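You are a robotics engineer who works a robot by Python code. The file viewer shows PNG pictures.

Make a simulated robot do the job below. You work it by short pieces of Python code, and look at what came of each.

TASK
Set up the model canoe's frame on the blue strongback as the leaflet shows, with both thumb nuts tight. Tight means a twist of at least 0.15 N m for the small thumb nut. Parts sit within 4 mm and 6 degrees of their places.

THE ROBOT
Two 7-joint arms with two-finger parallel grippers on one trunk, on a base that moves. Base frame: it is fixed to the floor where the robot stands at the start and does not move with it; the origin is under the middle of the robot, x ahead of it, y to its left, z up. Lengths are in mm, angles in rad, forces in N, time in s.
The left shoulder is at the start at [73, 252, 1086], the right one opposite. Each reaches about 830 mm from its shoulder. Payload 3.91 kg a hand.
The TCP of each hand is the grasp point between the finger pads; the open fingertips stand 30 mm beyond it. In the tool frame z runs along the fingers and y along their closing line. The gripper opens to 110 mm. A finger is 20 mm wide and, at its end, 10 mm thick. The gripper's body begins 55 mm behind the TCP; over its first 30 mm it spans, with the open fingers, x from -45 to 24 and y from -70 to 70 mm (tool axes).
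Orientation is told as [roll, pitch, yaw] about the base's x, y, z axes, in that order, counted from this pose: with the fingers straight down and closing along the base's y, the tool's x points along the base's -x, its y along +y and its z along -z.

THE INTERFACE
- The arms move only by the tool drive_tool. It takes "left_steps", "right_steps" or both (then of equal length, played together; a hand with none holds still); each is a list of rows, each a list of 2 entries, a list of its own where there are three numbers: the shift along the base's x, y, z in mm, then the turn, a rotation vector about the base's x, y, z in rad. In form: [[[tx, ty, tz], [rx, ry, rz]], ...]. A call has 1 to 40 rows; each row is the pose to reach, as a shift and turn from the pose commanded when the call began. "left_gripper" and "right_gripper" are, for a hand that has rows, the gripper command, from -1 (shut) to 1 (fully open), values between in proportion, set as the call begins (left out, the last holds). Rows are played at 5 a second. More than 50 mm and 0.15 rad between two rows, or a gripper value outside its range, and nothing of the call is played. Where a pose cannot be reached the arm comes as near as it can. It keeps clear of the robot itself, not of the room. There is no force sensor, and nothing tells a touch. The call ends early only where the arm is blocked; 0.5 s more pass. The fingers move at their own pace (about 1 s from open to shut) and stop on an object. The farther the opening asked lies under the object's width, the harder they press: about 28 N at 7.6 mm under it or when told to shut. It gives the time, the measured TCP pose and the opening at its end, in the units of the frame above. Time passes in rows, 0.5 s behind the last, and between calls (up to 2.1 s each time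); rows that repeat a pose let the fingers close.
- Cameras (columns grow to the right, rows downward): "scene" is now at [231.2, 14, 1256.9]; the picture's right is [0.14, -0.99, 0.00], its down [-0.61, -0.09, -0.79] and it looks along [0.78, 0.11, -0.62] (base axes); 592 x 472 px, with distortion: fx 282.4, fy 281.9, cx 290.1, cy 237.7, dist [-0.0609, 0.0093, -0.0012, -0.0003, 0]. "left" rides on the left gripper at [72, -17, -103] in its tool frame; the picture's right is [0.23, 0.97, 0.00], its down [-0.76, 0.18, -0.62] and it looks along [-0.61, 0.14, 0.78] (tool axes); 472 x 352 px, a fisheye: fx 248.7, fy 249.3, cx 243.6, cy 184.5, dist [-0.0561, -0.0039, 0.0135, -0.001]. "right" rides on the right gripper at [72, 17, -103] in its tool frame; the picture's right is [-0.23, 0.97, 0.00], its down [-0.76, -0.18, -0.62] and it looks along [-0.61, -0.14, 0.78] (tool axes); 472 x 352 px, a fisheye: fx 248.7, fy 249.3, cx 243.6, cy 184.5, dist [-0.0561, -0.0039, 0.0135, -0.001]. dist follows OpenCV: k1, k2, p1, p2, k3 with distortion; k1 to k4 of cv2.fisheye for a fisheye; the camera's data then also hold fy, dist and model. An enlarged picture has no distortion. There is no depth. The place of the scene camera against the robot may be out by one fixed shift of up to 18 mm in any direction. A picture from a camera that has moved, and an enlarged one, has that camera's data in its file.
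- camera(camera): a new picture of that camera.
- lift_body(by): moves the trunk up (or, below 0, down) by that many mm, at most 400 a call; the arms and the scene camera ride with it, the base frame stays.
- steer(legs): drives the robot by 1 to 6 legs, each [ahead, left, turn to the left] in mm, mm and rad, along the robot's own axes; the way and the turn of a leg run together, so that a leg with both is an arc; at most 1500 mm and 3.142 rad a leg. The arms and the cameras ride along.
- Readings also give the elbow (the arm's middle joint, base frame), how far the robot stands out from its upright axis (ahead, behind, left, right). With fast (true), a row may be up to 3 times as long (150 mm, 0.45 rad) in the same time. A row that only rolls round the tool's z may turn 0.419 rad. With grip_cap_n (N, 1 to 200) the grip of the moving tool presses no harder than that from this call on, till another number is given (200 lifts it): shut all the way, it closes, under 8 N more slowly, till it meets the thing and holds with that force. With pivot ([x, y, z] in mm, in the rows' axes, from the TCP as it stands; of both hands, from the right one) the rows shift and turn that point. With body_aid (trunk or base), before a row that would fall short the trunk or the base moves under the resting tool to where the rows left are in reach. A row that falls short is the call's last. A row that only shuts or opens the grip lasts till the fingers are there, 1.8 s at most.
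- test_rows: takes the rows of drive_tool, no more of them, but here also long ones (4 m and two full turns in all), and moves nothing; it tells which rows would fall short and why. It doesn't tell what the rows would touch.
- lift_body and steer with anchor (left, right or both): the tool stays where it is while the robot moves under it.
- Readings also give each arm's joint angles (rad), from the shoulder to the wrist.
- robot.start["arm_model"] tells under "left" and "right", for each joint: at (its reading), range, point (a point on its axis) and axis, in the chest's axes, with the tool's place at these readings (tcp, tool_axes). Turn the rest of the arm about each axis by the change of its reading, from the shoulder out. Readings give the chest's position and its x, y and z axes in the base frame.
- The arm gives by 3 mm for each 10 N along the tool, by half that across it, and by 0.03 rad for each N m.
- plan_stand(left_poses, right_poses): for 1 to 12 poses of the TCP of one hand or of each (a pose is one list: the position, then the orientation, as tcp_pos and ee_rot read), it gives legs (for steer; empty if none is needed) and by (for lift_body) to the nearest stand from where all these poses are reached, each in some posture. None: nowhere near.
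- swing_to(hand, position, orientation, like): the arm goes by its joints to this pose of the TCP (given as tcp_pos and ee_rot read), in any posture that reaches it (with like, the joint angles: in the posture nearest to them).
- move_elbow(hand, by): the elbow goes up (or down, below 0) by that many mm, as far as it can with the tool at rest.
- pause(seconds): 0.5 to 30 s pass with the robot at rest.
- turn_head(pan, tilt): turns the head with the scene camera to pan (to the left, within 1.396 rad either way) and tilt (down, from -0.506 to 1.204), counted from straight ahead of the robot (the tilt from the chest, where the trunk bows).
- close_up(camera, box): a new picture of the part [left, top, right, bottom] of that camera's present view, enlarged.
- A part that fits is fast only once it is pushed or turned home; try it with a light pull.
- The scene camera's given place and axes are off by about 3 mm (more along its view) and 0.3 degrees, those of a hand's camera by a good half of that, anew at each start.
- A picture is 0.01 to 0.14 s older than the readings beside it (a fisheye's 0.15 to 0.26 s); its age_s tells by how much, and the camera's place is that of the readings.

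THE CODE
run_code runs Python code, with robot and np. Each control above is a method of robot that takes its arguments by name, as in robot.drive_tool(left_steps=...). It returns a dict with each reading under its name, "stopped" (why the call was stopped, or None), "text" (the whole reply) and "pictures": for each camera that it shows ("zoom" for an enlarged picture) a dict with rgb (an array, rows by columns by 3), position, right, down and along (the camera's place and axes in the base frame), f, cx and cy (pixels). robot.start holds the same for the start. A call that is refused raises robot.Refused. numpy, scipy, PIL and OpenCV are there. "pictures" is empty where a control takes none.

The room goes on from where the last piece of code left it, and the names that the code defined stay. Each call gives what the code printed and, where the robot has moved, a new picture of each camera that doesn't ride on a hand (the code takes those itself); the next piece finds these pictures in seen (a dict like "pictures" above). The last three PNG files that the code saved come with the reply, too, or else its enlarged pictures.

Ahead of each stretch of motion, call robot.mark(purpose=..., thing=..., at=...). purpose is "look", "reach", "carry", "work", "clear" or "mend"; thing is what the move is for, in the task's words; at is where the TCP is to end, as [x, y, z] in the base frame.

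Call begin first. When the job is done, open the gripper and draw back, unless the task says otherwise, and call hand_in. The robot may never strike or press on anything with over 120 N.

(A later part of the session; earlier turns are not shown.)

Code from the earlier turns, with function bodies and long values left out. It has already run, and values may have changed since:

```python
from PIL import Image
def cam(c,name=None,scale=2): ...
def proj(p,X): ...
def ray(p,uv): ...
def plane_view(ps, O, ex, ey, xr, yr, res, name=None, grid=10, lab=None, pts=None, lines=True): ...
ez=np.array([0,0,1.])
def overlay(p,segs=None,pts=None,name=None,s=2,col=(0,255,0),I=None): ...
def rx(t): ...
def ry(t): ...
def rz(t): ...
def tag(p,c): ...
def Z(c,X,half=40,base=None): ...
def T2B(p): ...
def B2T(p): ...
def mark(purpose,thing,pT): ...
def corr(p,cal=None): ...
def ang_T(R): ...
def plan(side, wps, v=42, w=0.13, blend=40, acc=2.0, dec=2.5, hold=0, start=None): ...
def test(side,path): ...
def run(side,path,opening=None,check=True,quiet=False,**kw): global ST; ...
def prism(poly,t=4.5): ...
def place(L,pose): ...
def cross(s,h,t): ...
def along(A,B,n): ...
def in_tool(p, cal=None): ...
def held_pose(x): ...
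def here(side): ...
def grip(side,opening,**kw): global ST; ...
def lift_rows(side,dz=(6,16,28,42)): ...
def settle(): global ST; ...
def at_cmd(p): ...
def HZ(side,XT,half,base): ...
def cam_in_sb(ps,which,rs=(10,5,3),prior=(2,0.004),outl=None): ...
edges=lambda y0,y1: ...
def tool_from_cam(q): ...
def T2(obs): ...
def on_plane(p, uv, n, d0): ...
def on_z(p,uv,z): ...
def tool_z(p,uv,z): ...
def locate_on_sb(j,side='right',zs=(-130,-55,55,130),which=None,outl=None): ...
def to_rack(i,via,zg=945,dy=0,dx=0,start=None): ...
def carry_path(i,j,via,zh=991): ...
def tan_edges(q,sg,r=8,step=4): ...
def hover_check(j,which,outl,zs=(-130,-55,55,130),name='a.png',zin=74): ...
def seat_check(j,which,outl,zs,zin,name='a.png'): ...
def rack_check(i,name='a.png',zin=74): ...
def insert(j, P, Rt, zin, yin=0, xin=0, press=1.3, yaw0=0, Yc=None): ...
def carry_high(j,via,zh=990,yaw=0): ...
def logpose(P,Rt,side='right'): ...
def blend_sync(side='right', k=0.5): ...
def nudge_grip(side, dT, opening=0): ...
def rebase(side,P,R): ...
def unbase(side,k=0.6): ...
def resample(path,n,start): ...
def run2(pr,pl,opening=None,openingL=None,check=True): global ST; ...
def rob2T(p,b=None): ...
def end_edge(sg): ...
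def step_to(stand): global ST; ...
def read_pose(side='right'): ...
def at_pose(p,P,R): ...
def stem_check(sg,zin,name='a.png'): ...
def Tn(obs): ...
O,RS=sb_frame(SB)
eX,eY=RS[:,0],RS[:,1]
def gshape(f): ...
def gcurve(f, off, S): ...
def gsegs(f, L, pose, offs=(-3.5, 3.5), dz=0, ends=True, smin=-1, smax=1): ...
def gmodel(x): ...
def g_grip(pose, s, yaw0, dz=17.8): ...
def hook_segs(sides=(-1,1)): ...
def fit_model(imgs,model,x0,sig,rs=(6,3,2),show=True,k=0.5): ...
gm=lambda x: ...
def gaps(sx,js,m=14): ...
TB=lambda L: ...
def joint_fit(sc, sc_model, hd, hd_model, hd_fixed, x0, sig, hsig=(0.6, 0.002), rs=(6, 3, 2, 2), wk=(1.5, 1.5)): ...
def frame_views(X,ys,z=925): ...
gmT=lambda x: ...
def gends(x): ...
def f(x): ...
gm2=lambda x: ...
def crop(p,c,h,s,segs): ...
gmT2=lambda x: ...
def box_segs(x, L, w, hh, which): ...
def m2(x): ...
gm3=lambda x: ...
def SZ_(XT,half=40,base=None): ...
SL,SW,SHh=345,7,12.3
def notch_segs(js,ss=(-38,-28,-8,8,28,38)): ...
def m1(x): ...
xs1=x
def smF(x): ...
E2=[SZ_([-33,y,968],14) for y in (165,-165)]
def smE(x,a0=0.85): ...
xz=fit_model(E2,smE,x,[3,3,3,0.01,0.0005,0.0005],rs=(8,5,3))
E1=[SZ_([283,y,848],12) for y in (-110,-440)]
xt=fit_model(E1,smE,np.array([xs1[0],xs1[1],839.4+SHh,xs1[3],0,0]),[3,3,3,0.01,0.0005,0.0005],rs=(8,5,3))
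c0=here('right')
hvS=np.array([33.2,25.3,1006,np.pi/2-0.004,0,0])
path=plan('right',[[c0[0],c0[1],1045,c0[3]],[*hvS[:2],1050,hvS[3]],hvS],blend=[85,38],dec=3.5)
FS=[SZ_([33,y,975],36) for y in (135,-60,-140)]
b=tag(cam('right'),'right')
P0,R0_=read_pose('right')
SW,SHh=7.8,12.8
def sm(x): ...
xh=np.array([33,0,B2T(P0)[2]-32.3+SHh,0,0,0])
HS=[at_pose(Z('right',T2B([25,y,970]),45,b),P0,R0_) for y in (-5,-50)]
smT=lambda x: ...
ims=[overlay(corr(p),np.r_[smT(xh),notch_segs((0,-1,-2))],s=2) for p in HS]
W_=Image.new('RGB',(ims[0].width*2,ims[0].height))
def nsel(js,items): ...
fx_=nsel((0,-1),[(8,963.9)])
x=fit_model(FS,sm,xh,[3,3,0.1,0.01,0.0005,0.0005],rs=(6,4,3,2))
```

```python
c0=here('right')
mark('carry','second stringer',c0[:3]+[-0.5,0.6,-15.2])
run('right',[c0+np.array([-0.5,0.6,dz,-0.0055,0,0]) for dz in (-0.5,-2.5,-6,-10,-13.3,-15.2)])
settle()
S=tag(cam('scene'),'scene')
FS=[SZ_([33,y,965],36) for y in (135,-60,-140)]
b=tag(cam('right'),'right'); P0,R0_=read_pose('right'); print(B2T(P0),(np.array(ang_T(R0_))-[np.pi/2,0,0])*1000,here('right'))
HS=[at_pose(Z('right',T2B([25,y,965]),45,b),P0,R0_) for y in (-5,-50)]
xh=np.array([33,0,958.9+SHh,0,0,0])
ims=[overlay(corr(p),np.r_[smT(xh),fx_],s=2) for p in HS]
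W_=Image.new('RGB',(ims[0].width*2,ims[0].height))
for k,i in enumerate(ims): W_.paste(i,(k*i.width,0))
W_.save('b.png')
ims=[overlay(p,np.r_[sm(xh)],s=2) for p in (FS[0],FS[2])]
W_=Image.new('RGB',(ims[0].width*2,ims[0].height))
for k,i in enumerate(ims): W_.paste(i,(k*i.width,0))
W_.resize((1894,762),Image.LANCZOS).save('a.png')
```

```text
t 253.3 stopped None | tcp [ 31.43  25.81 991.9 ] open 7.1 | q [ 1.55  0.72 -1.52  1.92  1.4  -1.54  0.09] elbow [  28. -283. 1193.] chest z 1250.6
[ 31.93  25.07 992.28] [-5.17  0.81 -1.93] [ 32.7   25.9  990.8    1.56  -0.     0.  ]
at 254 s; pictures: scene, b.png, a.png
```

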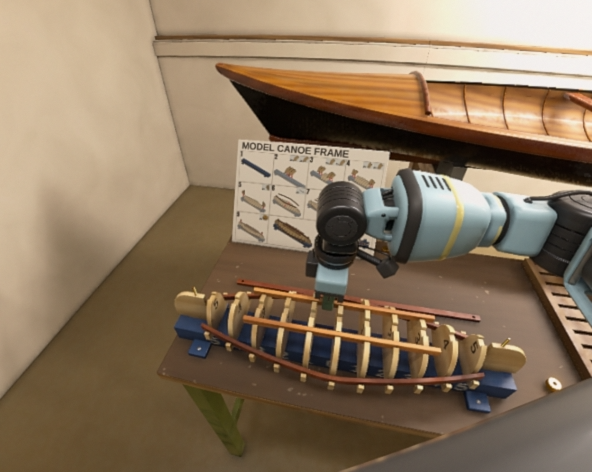

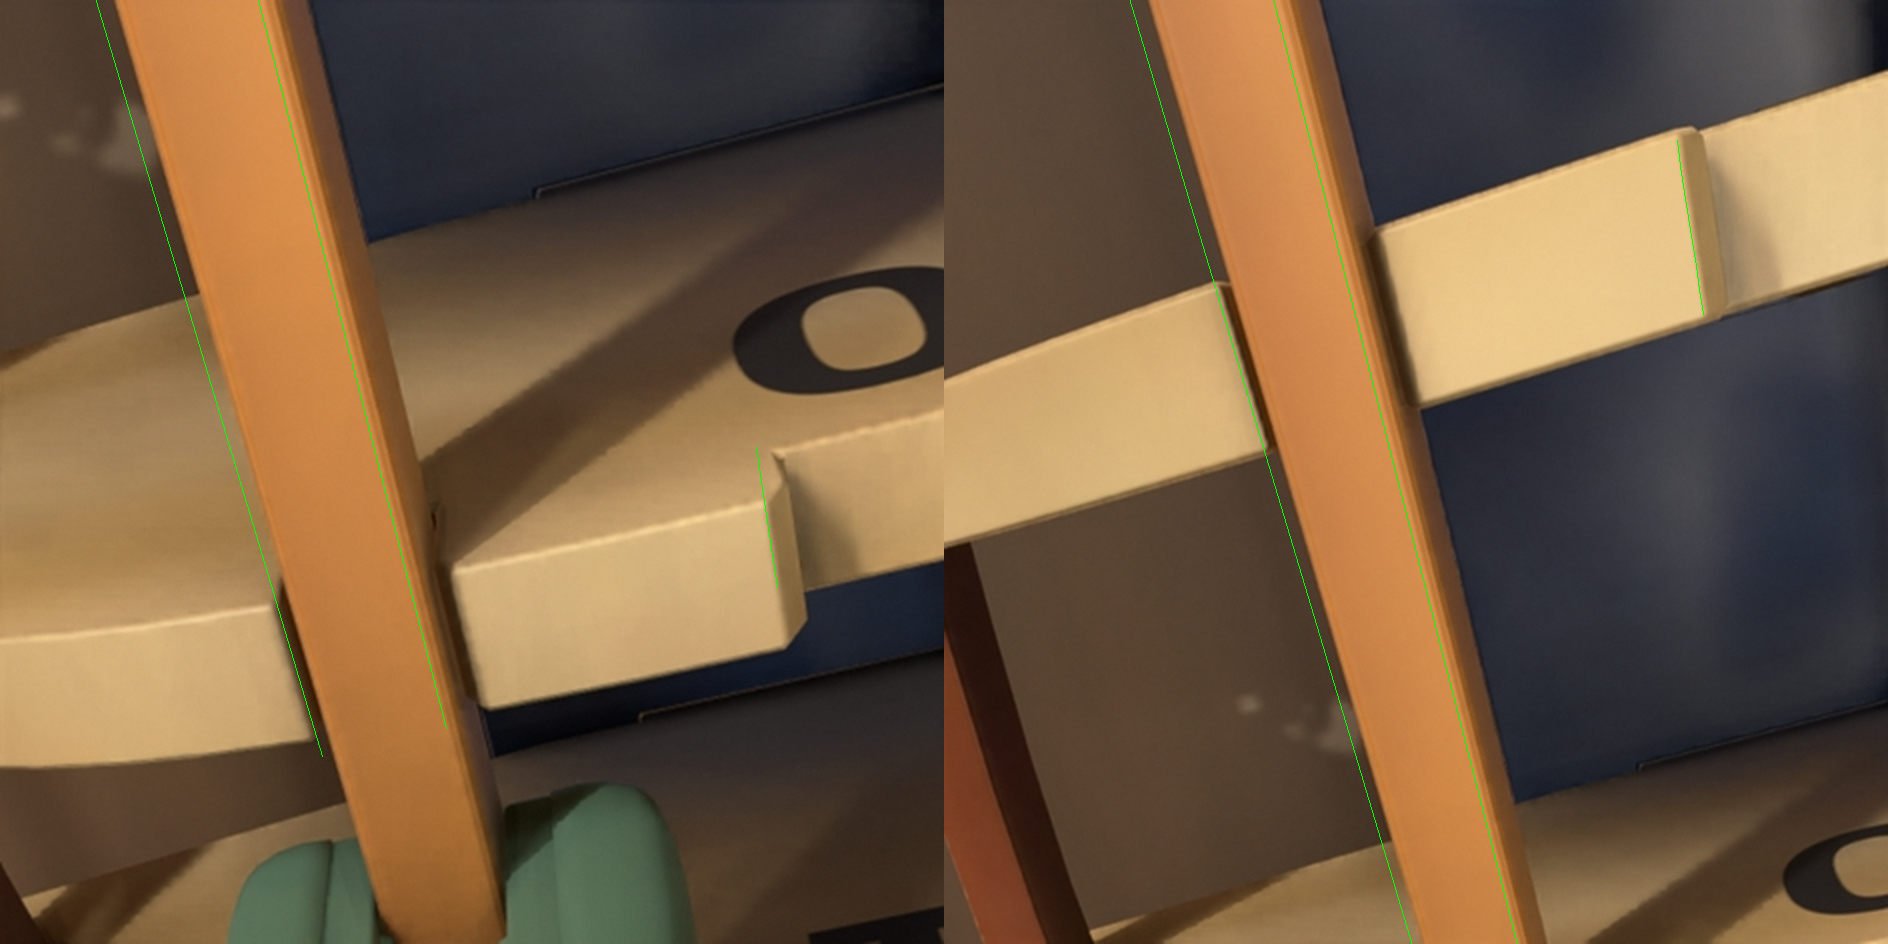

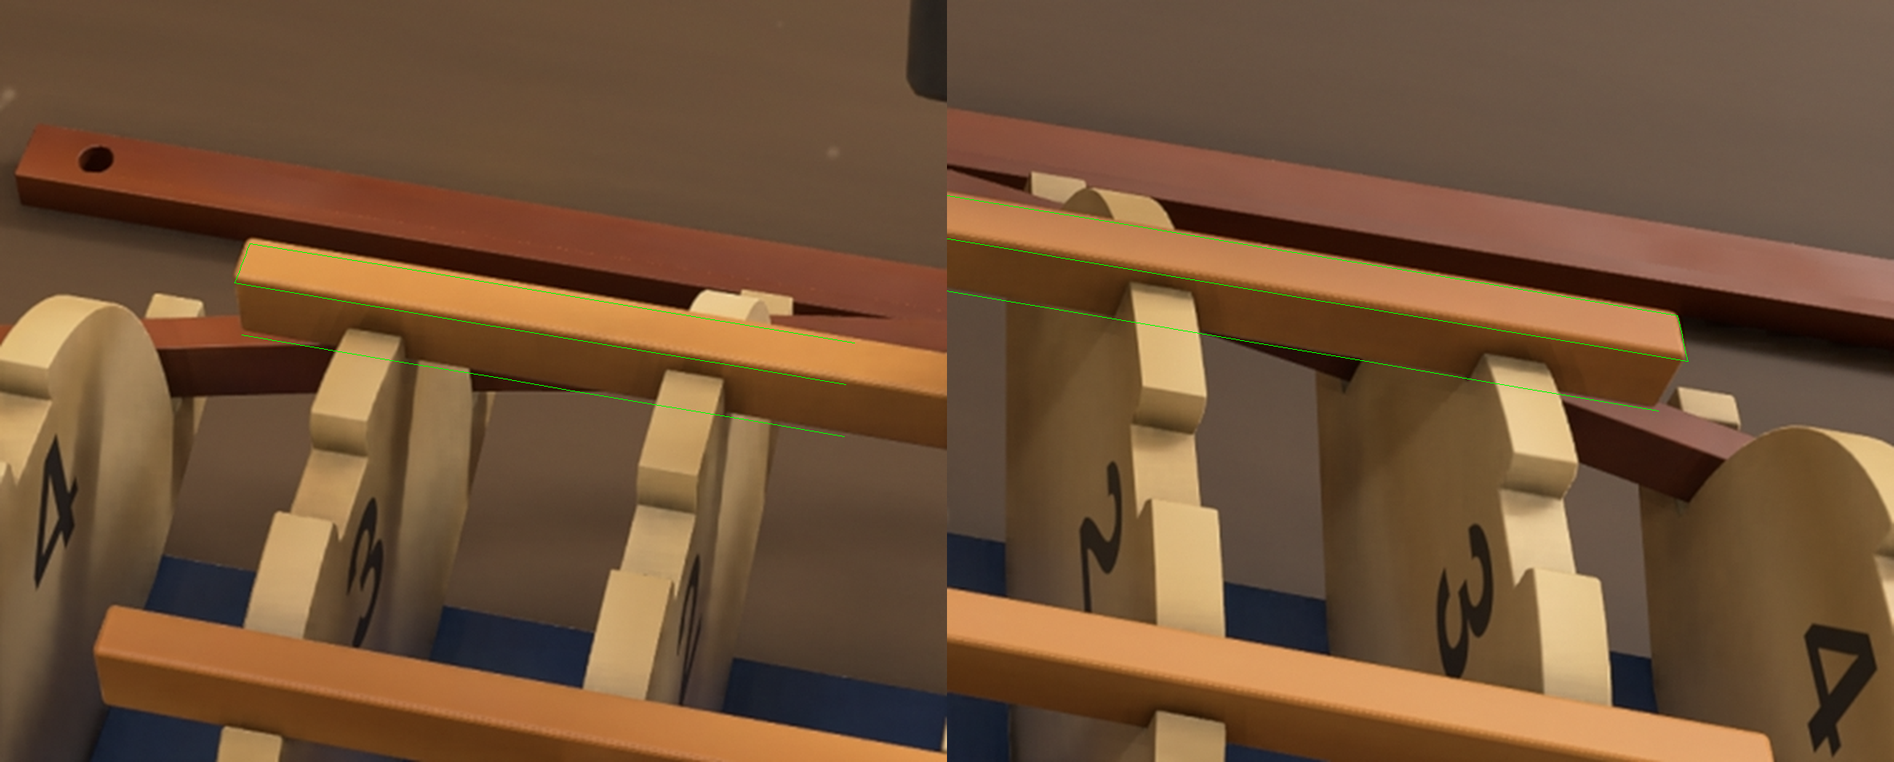

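```python
Lb=tag(cam('left'),'left')
overlay(corr(Lb),None,pts=T2B(np.array([[0,284,989],[0,-284,989],[0,0,972]])),name='b.png')
print(B2T(Lb['position']),Lb['along']@RS, proj(corr(Lb),T2B(np.array([[0,284,989],[0,-284,989]]))))
KH=[SZ_([143,y,848],12) for y in (250,-322)]
SU=[SZ_([0,y,978],12) for y in (284,-284)]
W_=Image.new('RGB',(592*2,476*2))
for k,p in enumerate(KH+SU): W_.paste(Image.fromarray(p['rgb']),((k%2)*592,(k//2)*476))
W_.resize((1776,1428),Image.LANCZOS).save('a.png')
print([p['f'] for p in KH+SU])
```

```text
[-415.24  458.19 1233.3 ] [ 0.35  0.52 -0.78] [[  -3.8   138.28]
 [-110.75  -26.33]]
[4004.2, 4004.2, 4004.2, 4004.2]
at 254 s; pictures: b.png, a.png
```

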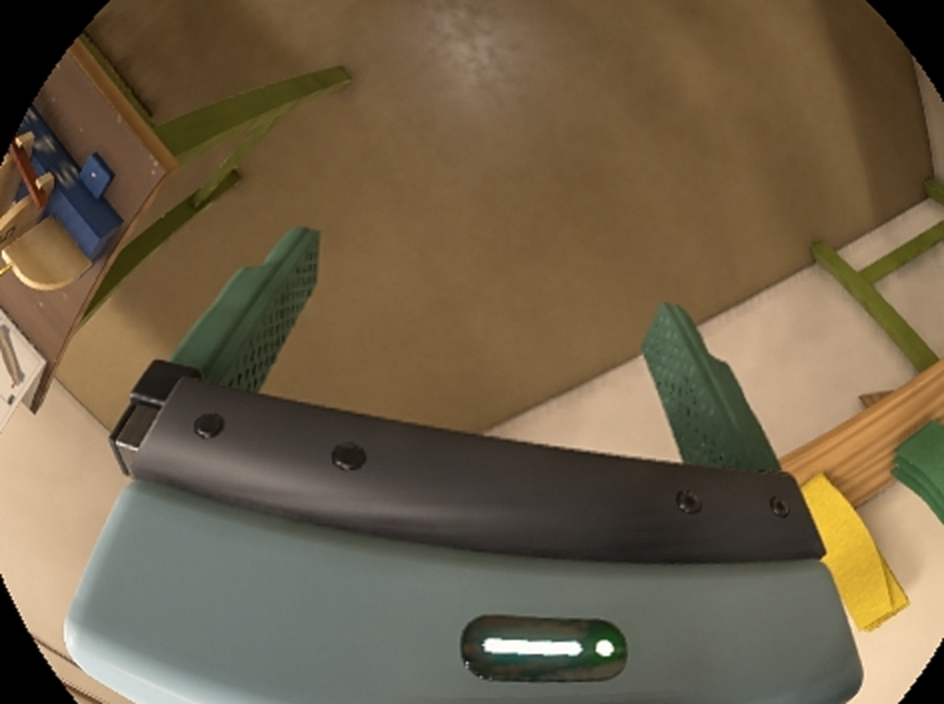

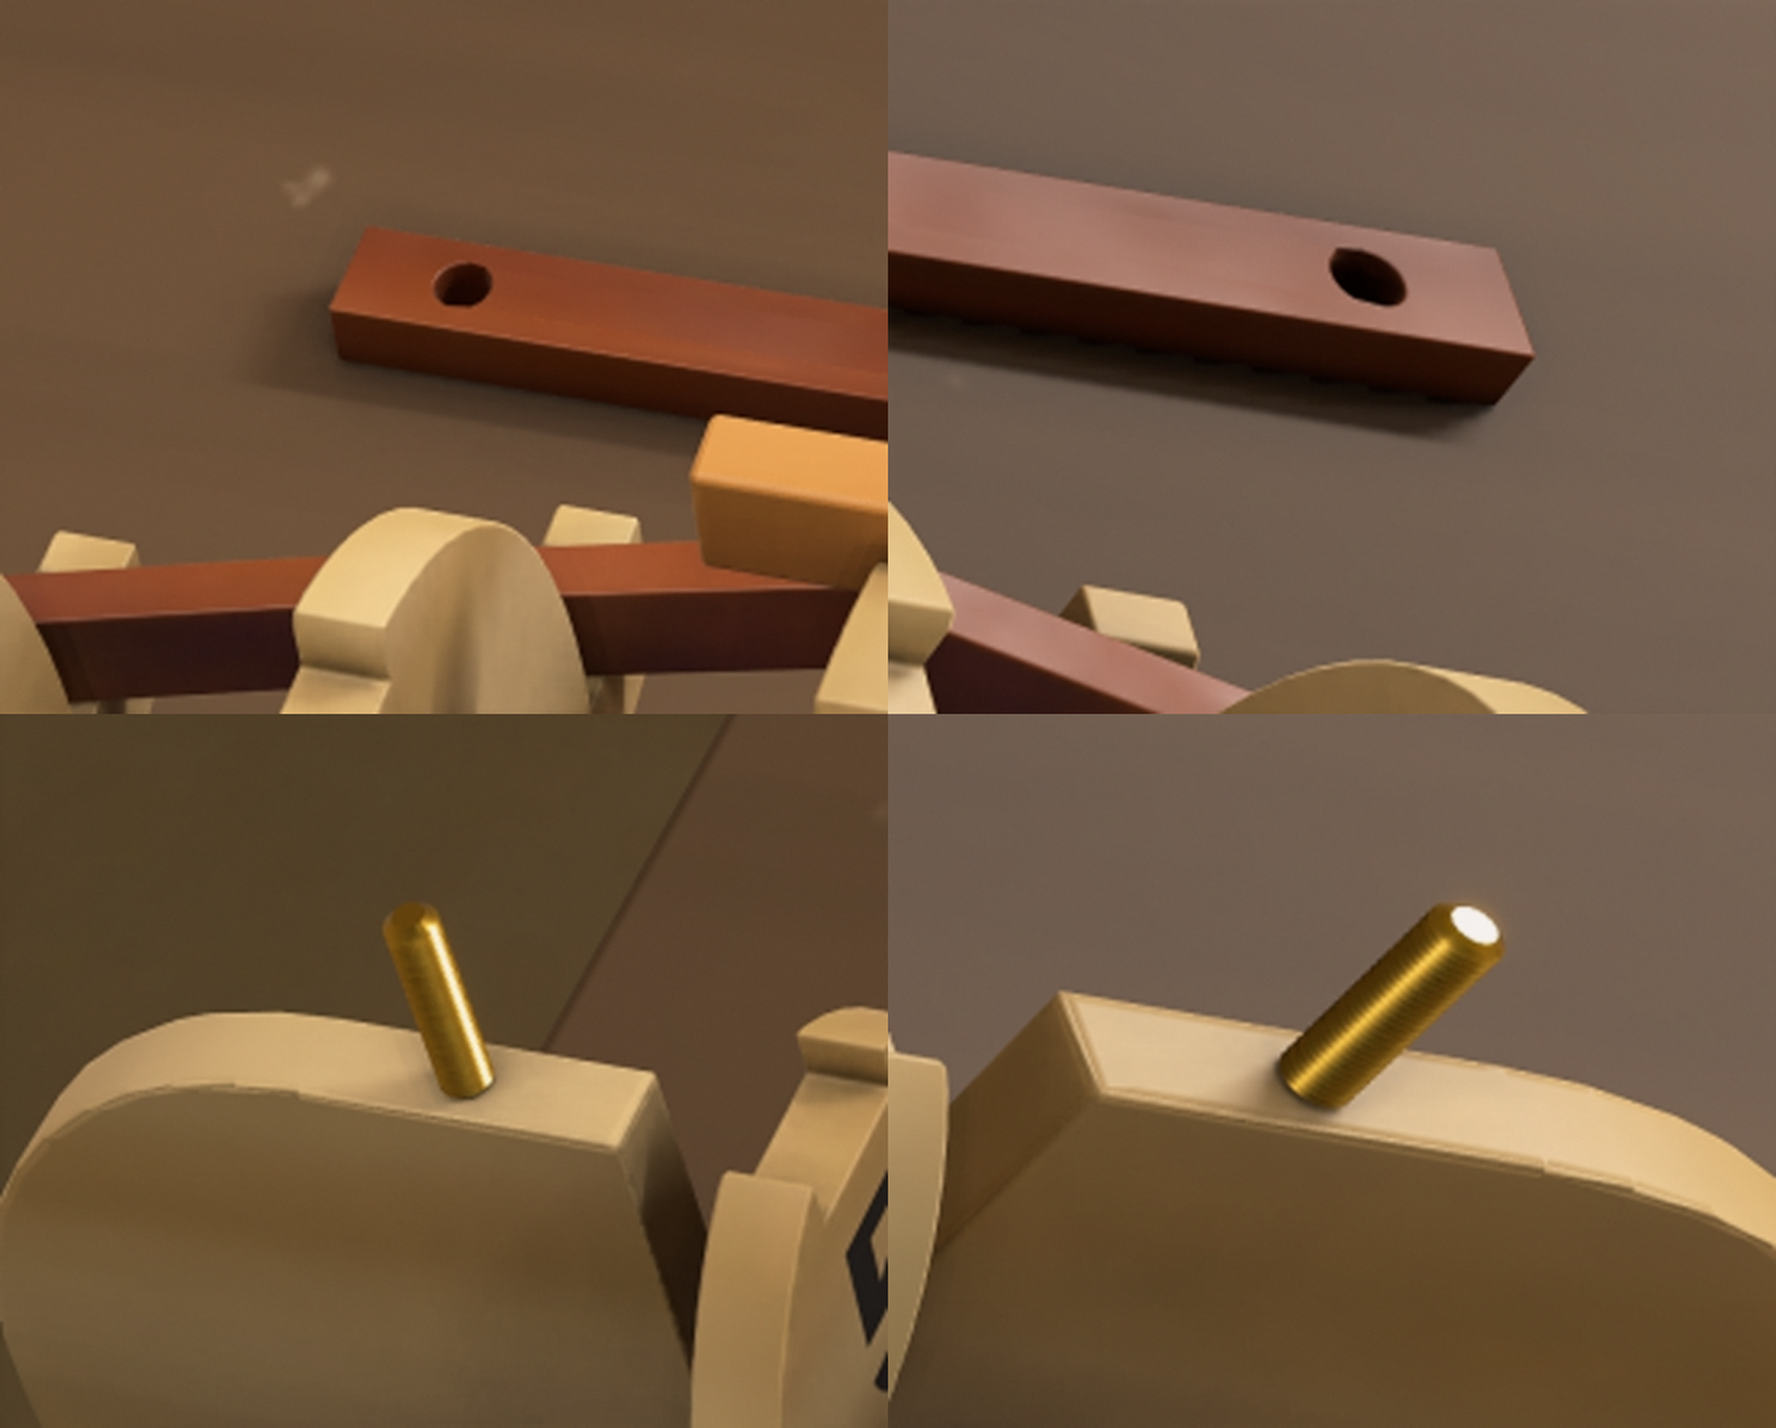

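```python
def ring(c,r,n=16,R=np.eye(3),a0=0,a1=2*np.pi):
    a=np.linspace(a0,a1,n+1); P=np.c_[r*np.cos(a),r*np.sin(a),0*a]@R.T+np.array(c,float)
    return T2B(np.stack([P[:-1],P[1:]],1).reshape(-1,3)).reshape(-1,2,3)
def keel_segs(x,L,w,hh,hy,hr,a0=0.88,holes=True,bottom=True):
    x=np.array(x,float); R=rx(x[4])@ry(x[5])@rz(x[3])
    wh=[((s_,a,0),(s_,b_,0)) for s_ in (-1,1) for a,b_ in ((a0,1),(-1,-a0))]+[((-1,e,0),(1,e,0)) for e in (-1,1)]
    if bottom: wh+=[((-1,a,1),(-1,b_,1)) for a,b_ in ((a0,1),(-1,-a0))]+[((-1,e,0),(-1,e,1)) for e in (-1,1)]
    out=[box_segs(x,L,w,hh,wh)]
    if holes: out+=[ring(x[:3]+R@[0,e*hy,0],hr,12,R) for e in (-1,1)]
    return np.concatenate(out)
def mk(v): return keel_segs([v[0],v[1],839.4+v[2],v[3],0,0],v[4],v[5],v[2],v[6],v[7])
v=fit_model(KH,mk,np.array([143.5,-36.5,8,0,600,14,285.5,3.4]),[3,3,2,0.01,3,1,3,0.5],rs=(12,6,3),show=False); print(v,v[3]*1000); kv=v
def cyl_sil(p,c0_,c1_,r):
    A,B=T2B(c0_),T2B(c1_); d=(B-A)/np.linalg.norm(B-A); n=np.cross(d,A-p['position']); n/=np.linalg.norm(n)
    return np.array([[A+s*r*n,B+s*r*n] for s in (-1,1)])
def mstud(p,v):
    # X,Y,ztop,r
    az=np.arctan2(*(B2T(p['position'])[:2]-v[:2])[::-1])
    return np.concatenate([cyl_sil(p,[v[0],v[1],965],[v[0],v[1],v[2]-1.5],v[3]),ring([v[0],v[1],v[2]],v[4],10),ring([v[0],v[1],963.9],v[3],5,a0=az-1.4,a1=az+1.4)])
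sv=[]
for p,y in zip(SU,(284.5,-284.5)):
    v=fit_model([p],lambda v:mstud(p,v),np.array([0,y,989,2.5,1.6]),[2,2,2,0.3,0.3],rs=(10,5,3),show=False); print(v); sv.append(v)
ims=[overlay(p,mk(kv),s=1) for p in KH]+[overlay(p,mstud(p,v),s=1) for p,v in zip(SU,sv)]
W_=Image.new('RGB',(592*2,476*2))
for k,i in enumerate(ims): W_.paste(i,((k%2)*592,(k//2)*476))
W_.resize((1776,1428),Image.LANCZOS).save('a.png')
```

```text
[143.75 -36.12   9.85  -0.   599.17  13.48 284.86   3.64] -0.567719275591462
[ -0.15 284.92 987.87   1.85   2.01]
[  -0.41 -285.32  988.28    2.45    1.57]
at 254 s; pictures: a.png
```

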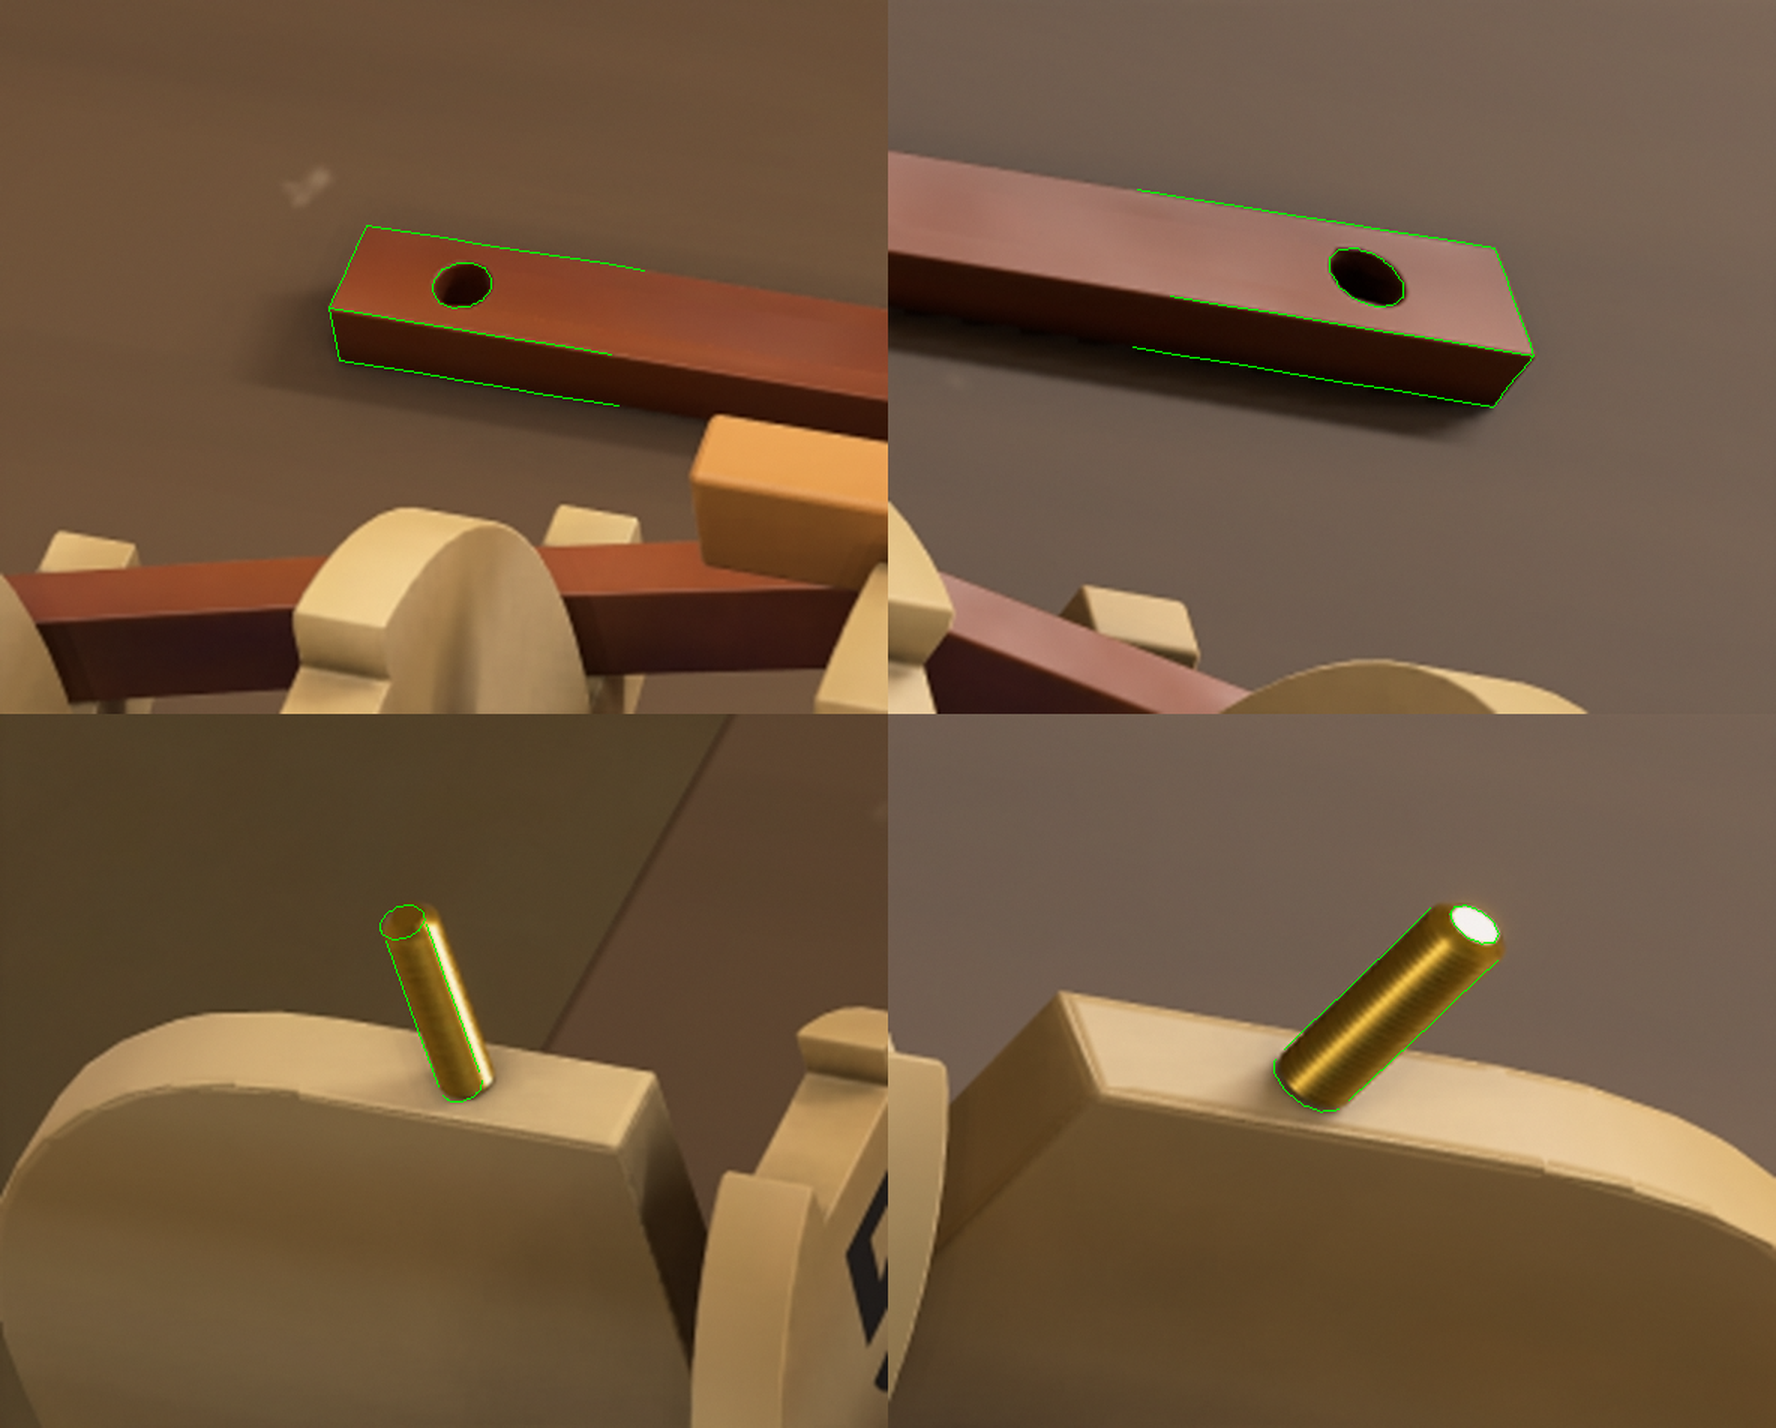

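```python
b=tag(cam('right'),'right'); p=corr(at_pose(b,P0,R0_))
for uv in [(272,715),(1215,563),(225,833),(1295,700),(168,1020),(1397,940)]:
    q=(np.array(uv)+0.5)/3-0.5
    d=ray(p,q); d=np.array(d).ravel()[-3:]
    o=R0_.T@(p['position']-P0); dd=R0_.T@d
    print(uv,'on z=-55',(o+dd*(-55-o[2])/dd[2]).round(1),'on x=24',(o+dd*(24-o[0])/dd[0]).round(1),'x=15',(o+dd*(15-o[0])/dd[0]).round(1))
zz=SZ_([0,25,1050],45)
Pt=B2T(P0)
bx=[]
for z in (55,85):
    c=[[Pt[0]+sx*56,Pt[1]+y,Pt[2]+z] for sx,y in ((-1,-24),(-1,45),(1,45),(1,-24))]
    bx+=[(c[i],c[(i+1)%4]) for i in range(4)]
overlay(zz,T2B(np.array(bx).reshape(-1,3)).reshape(-1,2,3),s=2,name='a.png')
ps=[corr(at_pose(Z('right',T2B([X,-4.3,940]),60,b),P0,R0_)) for X in (70,)]
plane_view(ps,T2B([0,-4.3,0]),eX,ez,(40,110),(895,980),0.1,'b.png',grid=5,lab=10);
```

```text
(272, 715) on z=-55 [ 22.4 -55.8 -55. ] on x=24 [ 24.  -53.4 -56.6] x=15 [ 15.  -66.4 -47.8]
(1215, 563) on z=-55 [ 22.3  55.4 -55. ] on x=24 [ 24.   54.1 -56.7] x=15 [ 15.   61.1 -47.9]
(225, 833) on z=-55 [ -8.3 -99.  -55. ] on x=24 [ 24.  -52.8 -74.5] x=15 [ 15.  -65.7 -69.1]
(1295, 700) on z=-55 [ -9.1  79.3 -55. ] on x=24 [ 24.   53.8 -74.8] x=15 [ 15.   60.7 -69.4]
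(168, 1020) on z=-55 [-378.3 -618.9  -55. ] on x=24 [ 24.  -51.9 -98.6] x=15 [ 15.  -64.6 -97.6]
(1397, 940) on z=-55 [-364.3  347.1  -55. ] on x=24 [ 24.   53.1 -98.4] x=15 [ 15.   60.  -97.4]
at 254 s; pictures: a.png, b.png
```

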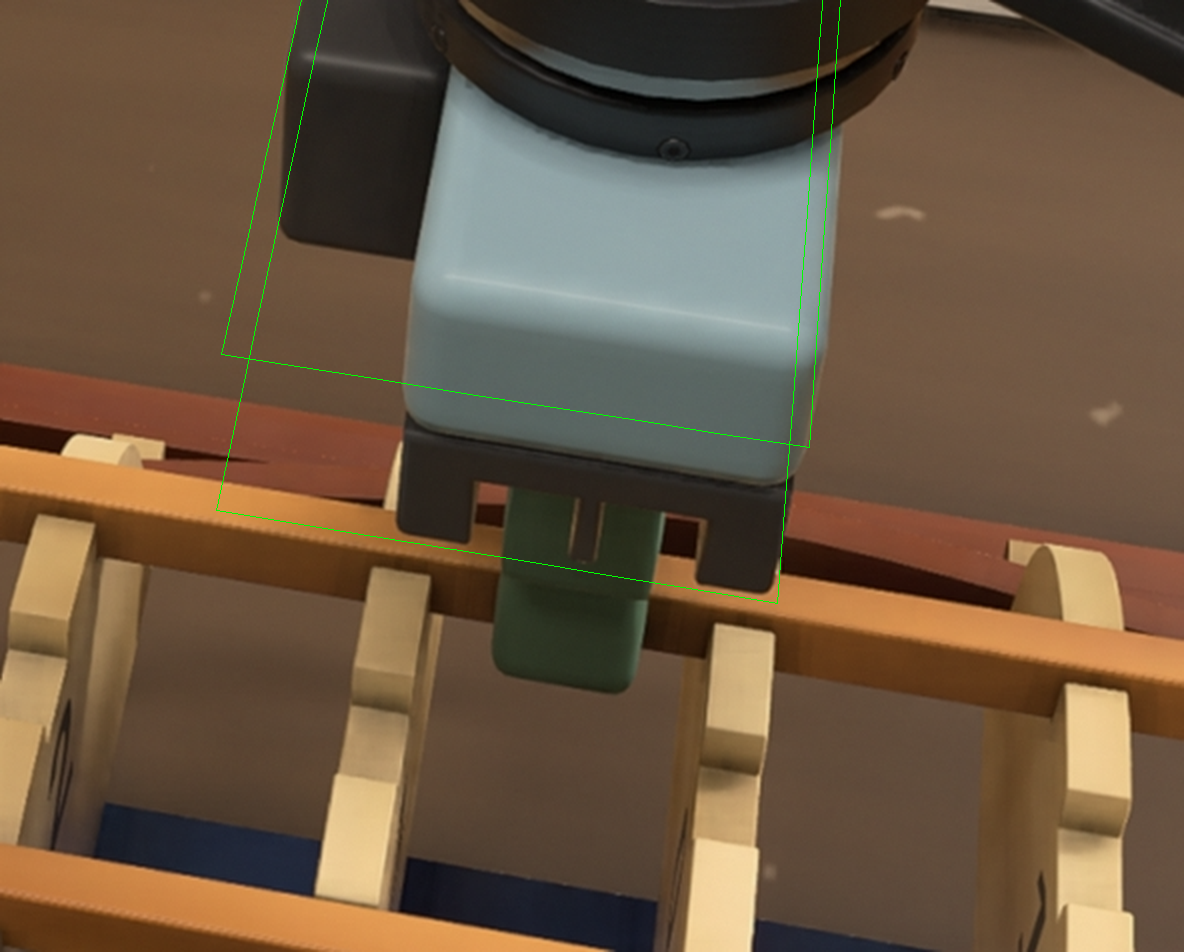

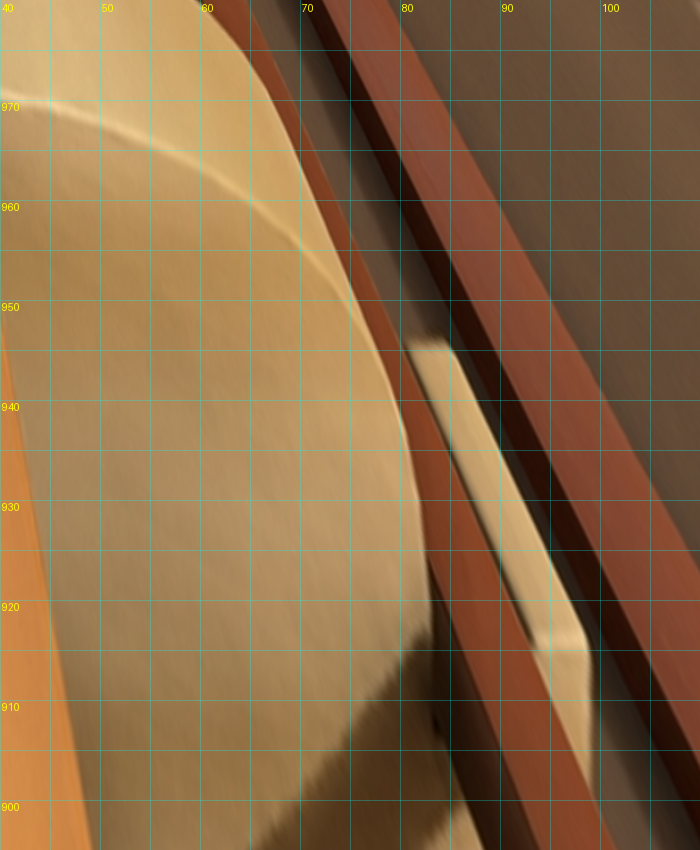

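```python
c0=here('right')
yk=np.pi/2-0.006
gp=np.array([144.3,kv[1]+19+0.7,871])
path=plan('right',[[c0[0],c0[1],1030,c0[3]],[*gp[:2],1030,yk],[*gp,yk]],blend=[22,55],dec=4.5,v=38)
print(len(path),test('right',path)); print(np.round(np.array(path)[:,:3]))
mark('clear','second stringer',[c0[0],c0[1],1030])
grip('right',25)
mark('reach','keel',gp)
run('right',path)
settle()
b=tag(cam('right'),'right'); P0,R0_=read_pose('right'); print(B2T(P0),(np.array(ang_T(R0_))-[np.pi/2,0,0])*1000)
kx=np.array([kv[0],kv[1],839.4+kv[2],kv[3],0,0])
KL,KW,KHh,KY,KR=599.2,13.5,9.85,284.9,3.6
overlay(corr(at_pose(b,P0,R0_)),keel_segs(kx,KL,KW,KHh,KY,KR,a0=0),s=2,name='b.png')
S=tag(cam('scene'),'scene')
FS=[SZ_([33,y,965],36) for y in (135,0,-140)]
xh=np.array([33,0,958.9+SHh,0,0,0])
x=fit_model(FS,smF,xh,[3,3,0.1,0.01,0.0005,0.0005],rs=(6,4,3,2))
ims=[overlay(p,smF(x),s=1) for p in FS]
W_=Image.new('RGB',(592*3,476))
for k,i in enumerate(ims): W_.paste(i,(k*592,0))
W_.save('a.png')
```

```text
11 every row is in reach
[[  33.   26. 1000.]
 [  39.   23. 1026.]
 [  73.   11. 1030.]
 [ 108.   -3. 1029.]
 [ 136.  -13. 1010.]
 [ 144.  -16.  974.]
 [ 144.  -16.  937.]
 [ 144.  -16.  908.]
 [ 144.  -16.  887.]
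 [ 144.  -16.  875.]
 [ 144.  -16.  871.]]
t 254.4 stopped None | tcp [ 31.39  25.72 991.7 ] open 25.0 | q [ 1.55  0.72 -1.52  1.93  1.4  -1.54  0.09] elbow [  26. -283. 1192.] chest z 1250.6
t 257.1 stopped None | tcp [144.4 -17.1 871.4] open 25.0 | q [ 1.39  0.7  -1.57  1.44  1.32 -1.3  -0.34] elbow [  19. -283. 1152.] chest z 1251.3
[144.9  -17.39 871.39] [-5.02  1.18 -1.49]
fit [ 33.68   0.49 971.75] mrad [-1.18 -0.01  0.  ] res 0.43 98
at 258 s; pictures: scene, b.png, a.png
```

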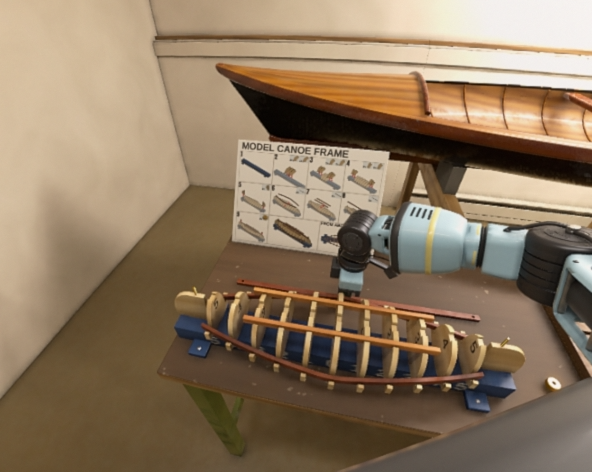

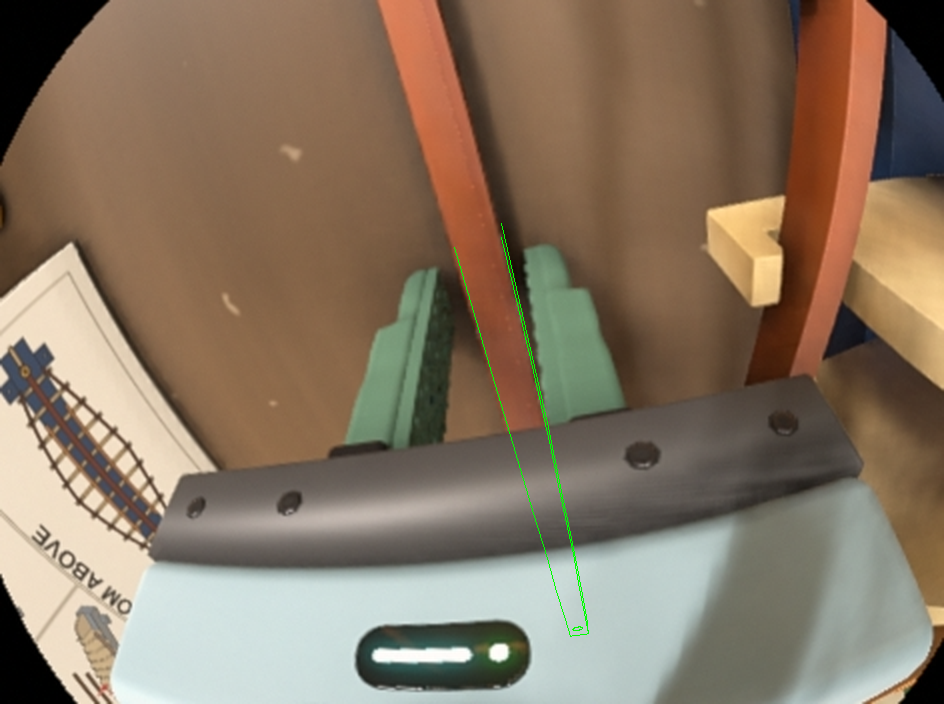

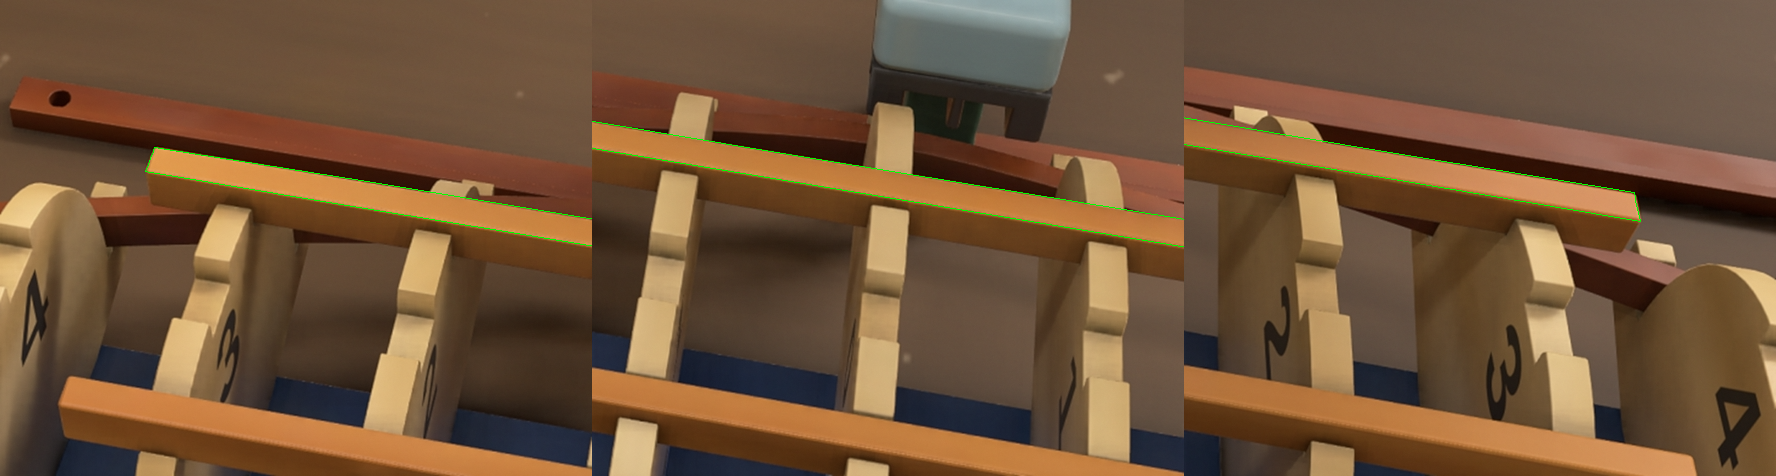

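```python
c0=here('right')
mark('reach','keel',c0[:3])
grip('right',0)
S=tag(cam('scene'),'scene')
KH=[SZ_([143,y,848],12) for y in (250,-322)]
km=lambda x:keel_segs(x,KL,KW,KHh,KY,KR)
kx1=fit_model(KH,km,kx,[3,3,0.02,0.01,0.0001,0.0001],rs=(14,6,3))
b=tag(cam('right'),'right'); Pk,Rk=read_pose('right'); print(B2T(Pk),(np.array(ang_T(Rk))-[np.pi/2,0,0])*1000)
HK0=[at_pose(Z('right',T2B([143.7,y,849]),45,b),Pk,Rk) for y in (-45,-100)]
HO0=SZ_([100,-17,960],30)
ims=[overlay(p,km(kx1),s=1) for p in KH+[HO0]]
W_=Image.new('RGB',(592*3,476))
for k,i in enumerate(ims): W_.paste(i,(k*592,0))
W_.save('a.png')
kT=lambda x:box_segs(np.array(x,float),KL,KW,KHh,[((s_,-0.33,0),(s_,0.0,0)) for s_ in (-1,1)])
ims=[overlay(corr(p),kT(kx1),s=2) for p in HK0]
W_=Image.new('RGB',(ims[0].width*2,ims[0].height))
for k,i in enumerate(ims): W_.paste(i,(k*i.width,0))
W_.save('b.png')
```

```text
t 258.1 stopped None | tcp [144.38 -16.88 871.5 ] open 12.9 | q [ 1.39  0.7  -1.57  1.44  1.32 -1.3  -0.34] elbow [  19. -283. 1152.] chest z 1251.3
fit [144.33 -36.05 849.25] mrad [-1.16  0.01  0.  ] res 0.38 299
[145.01 -17.37 871.45] [-5.02  2.28 -1.52]
at 258 s; pictures: scene, a.png, b.png
```

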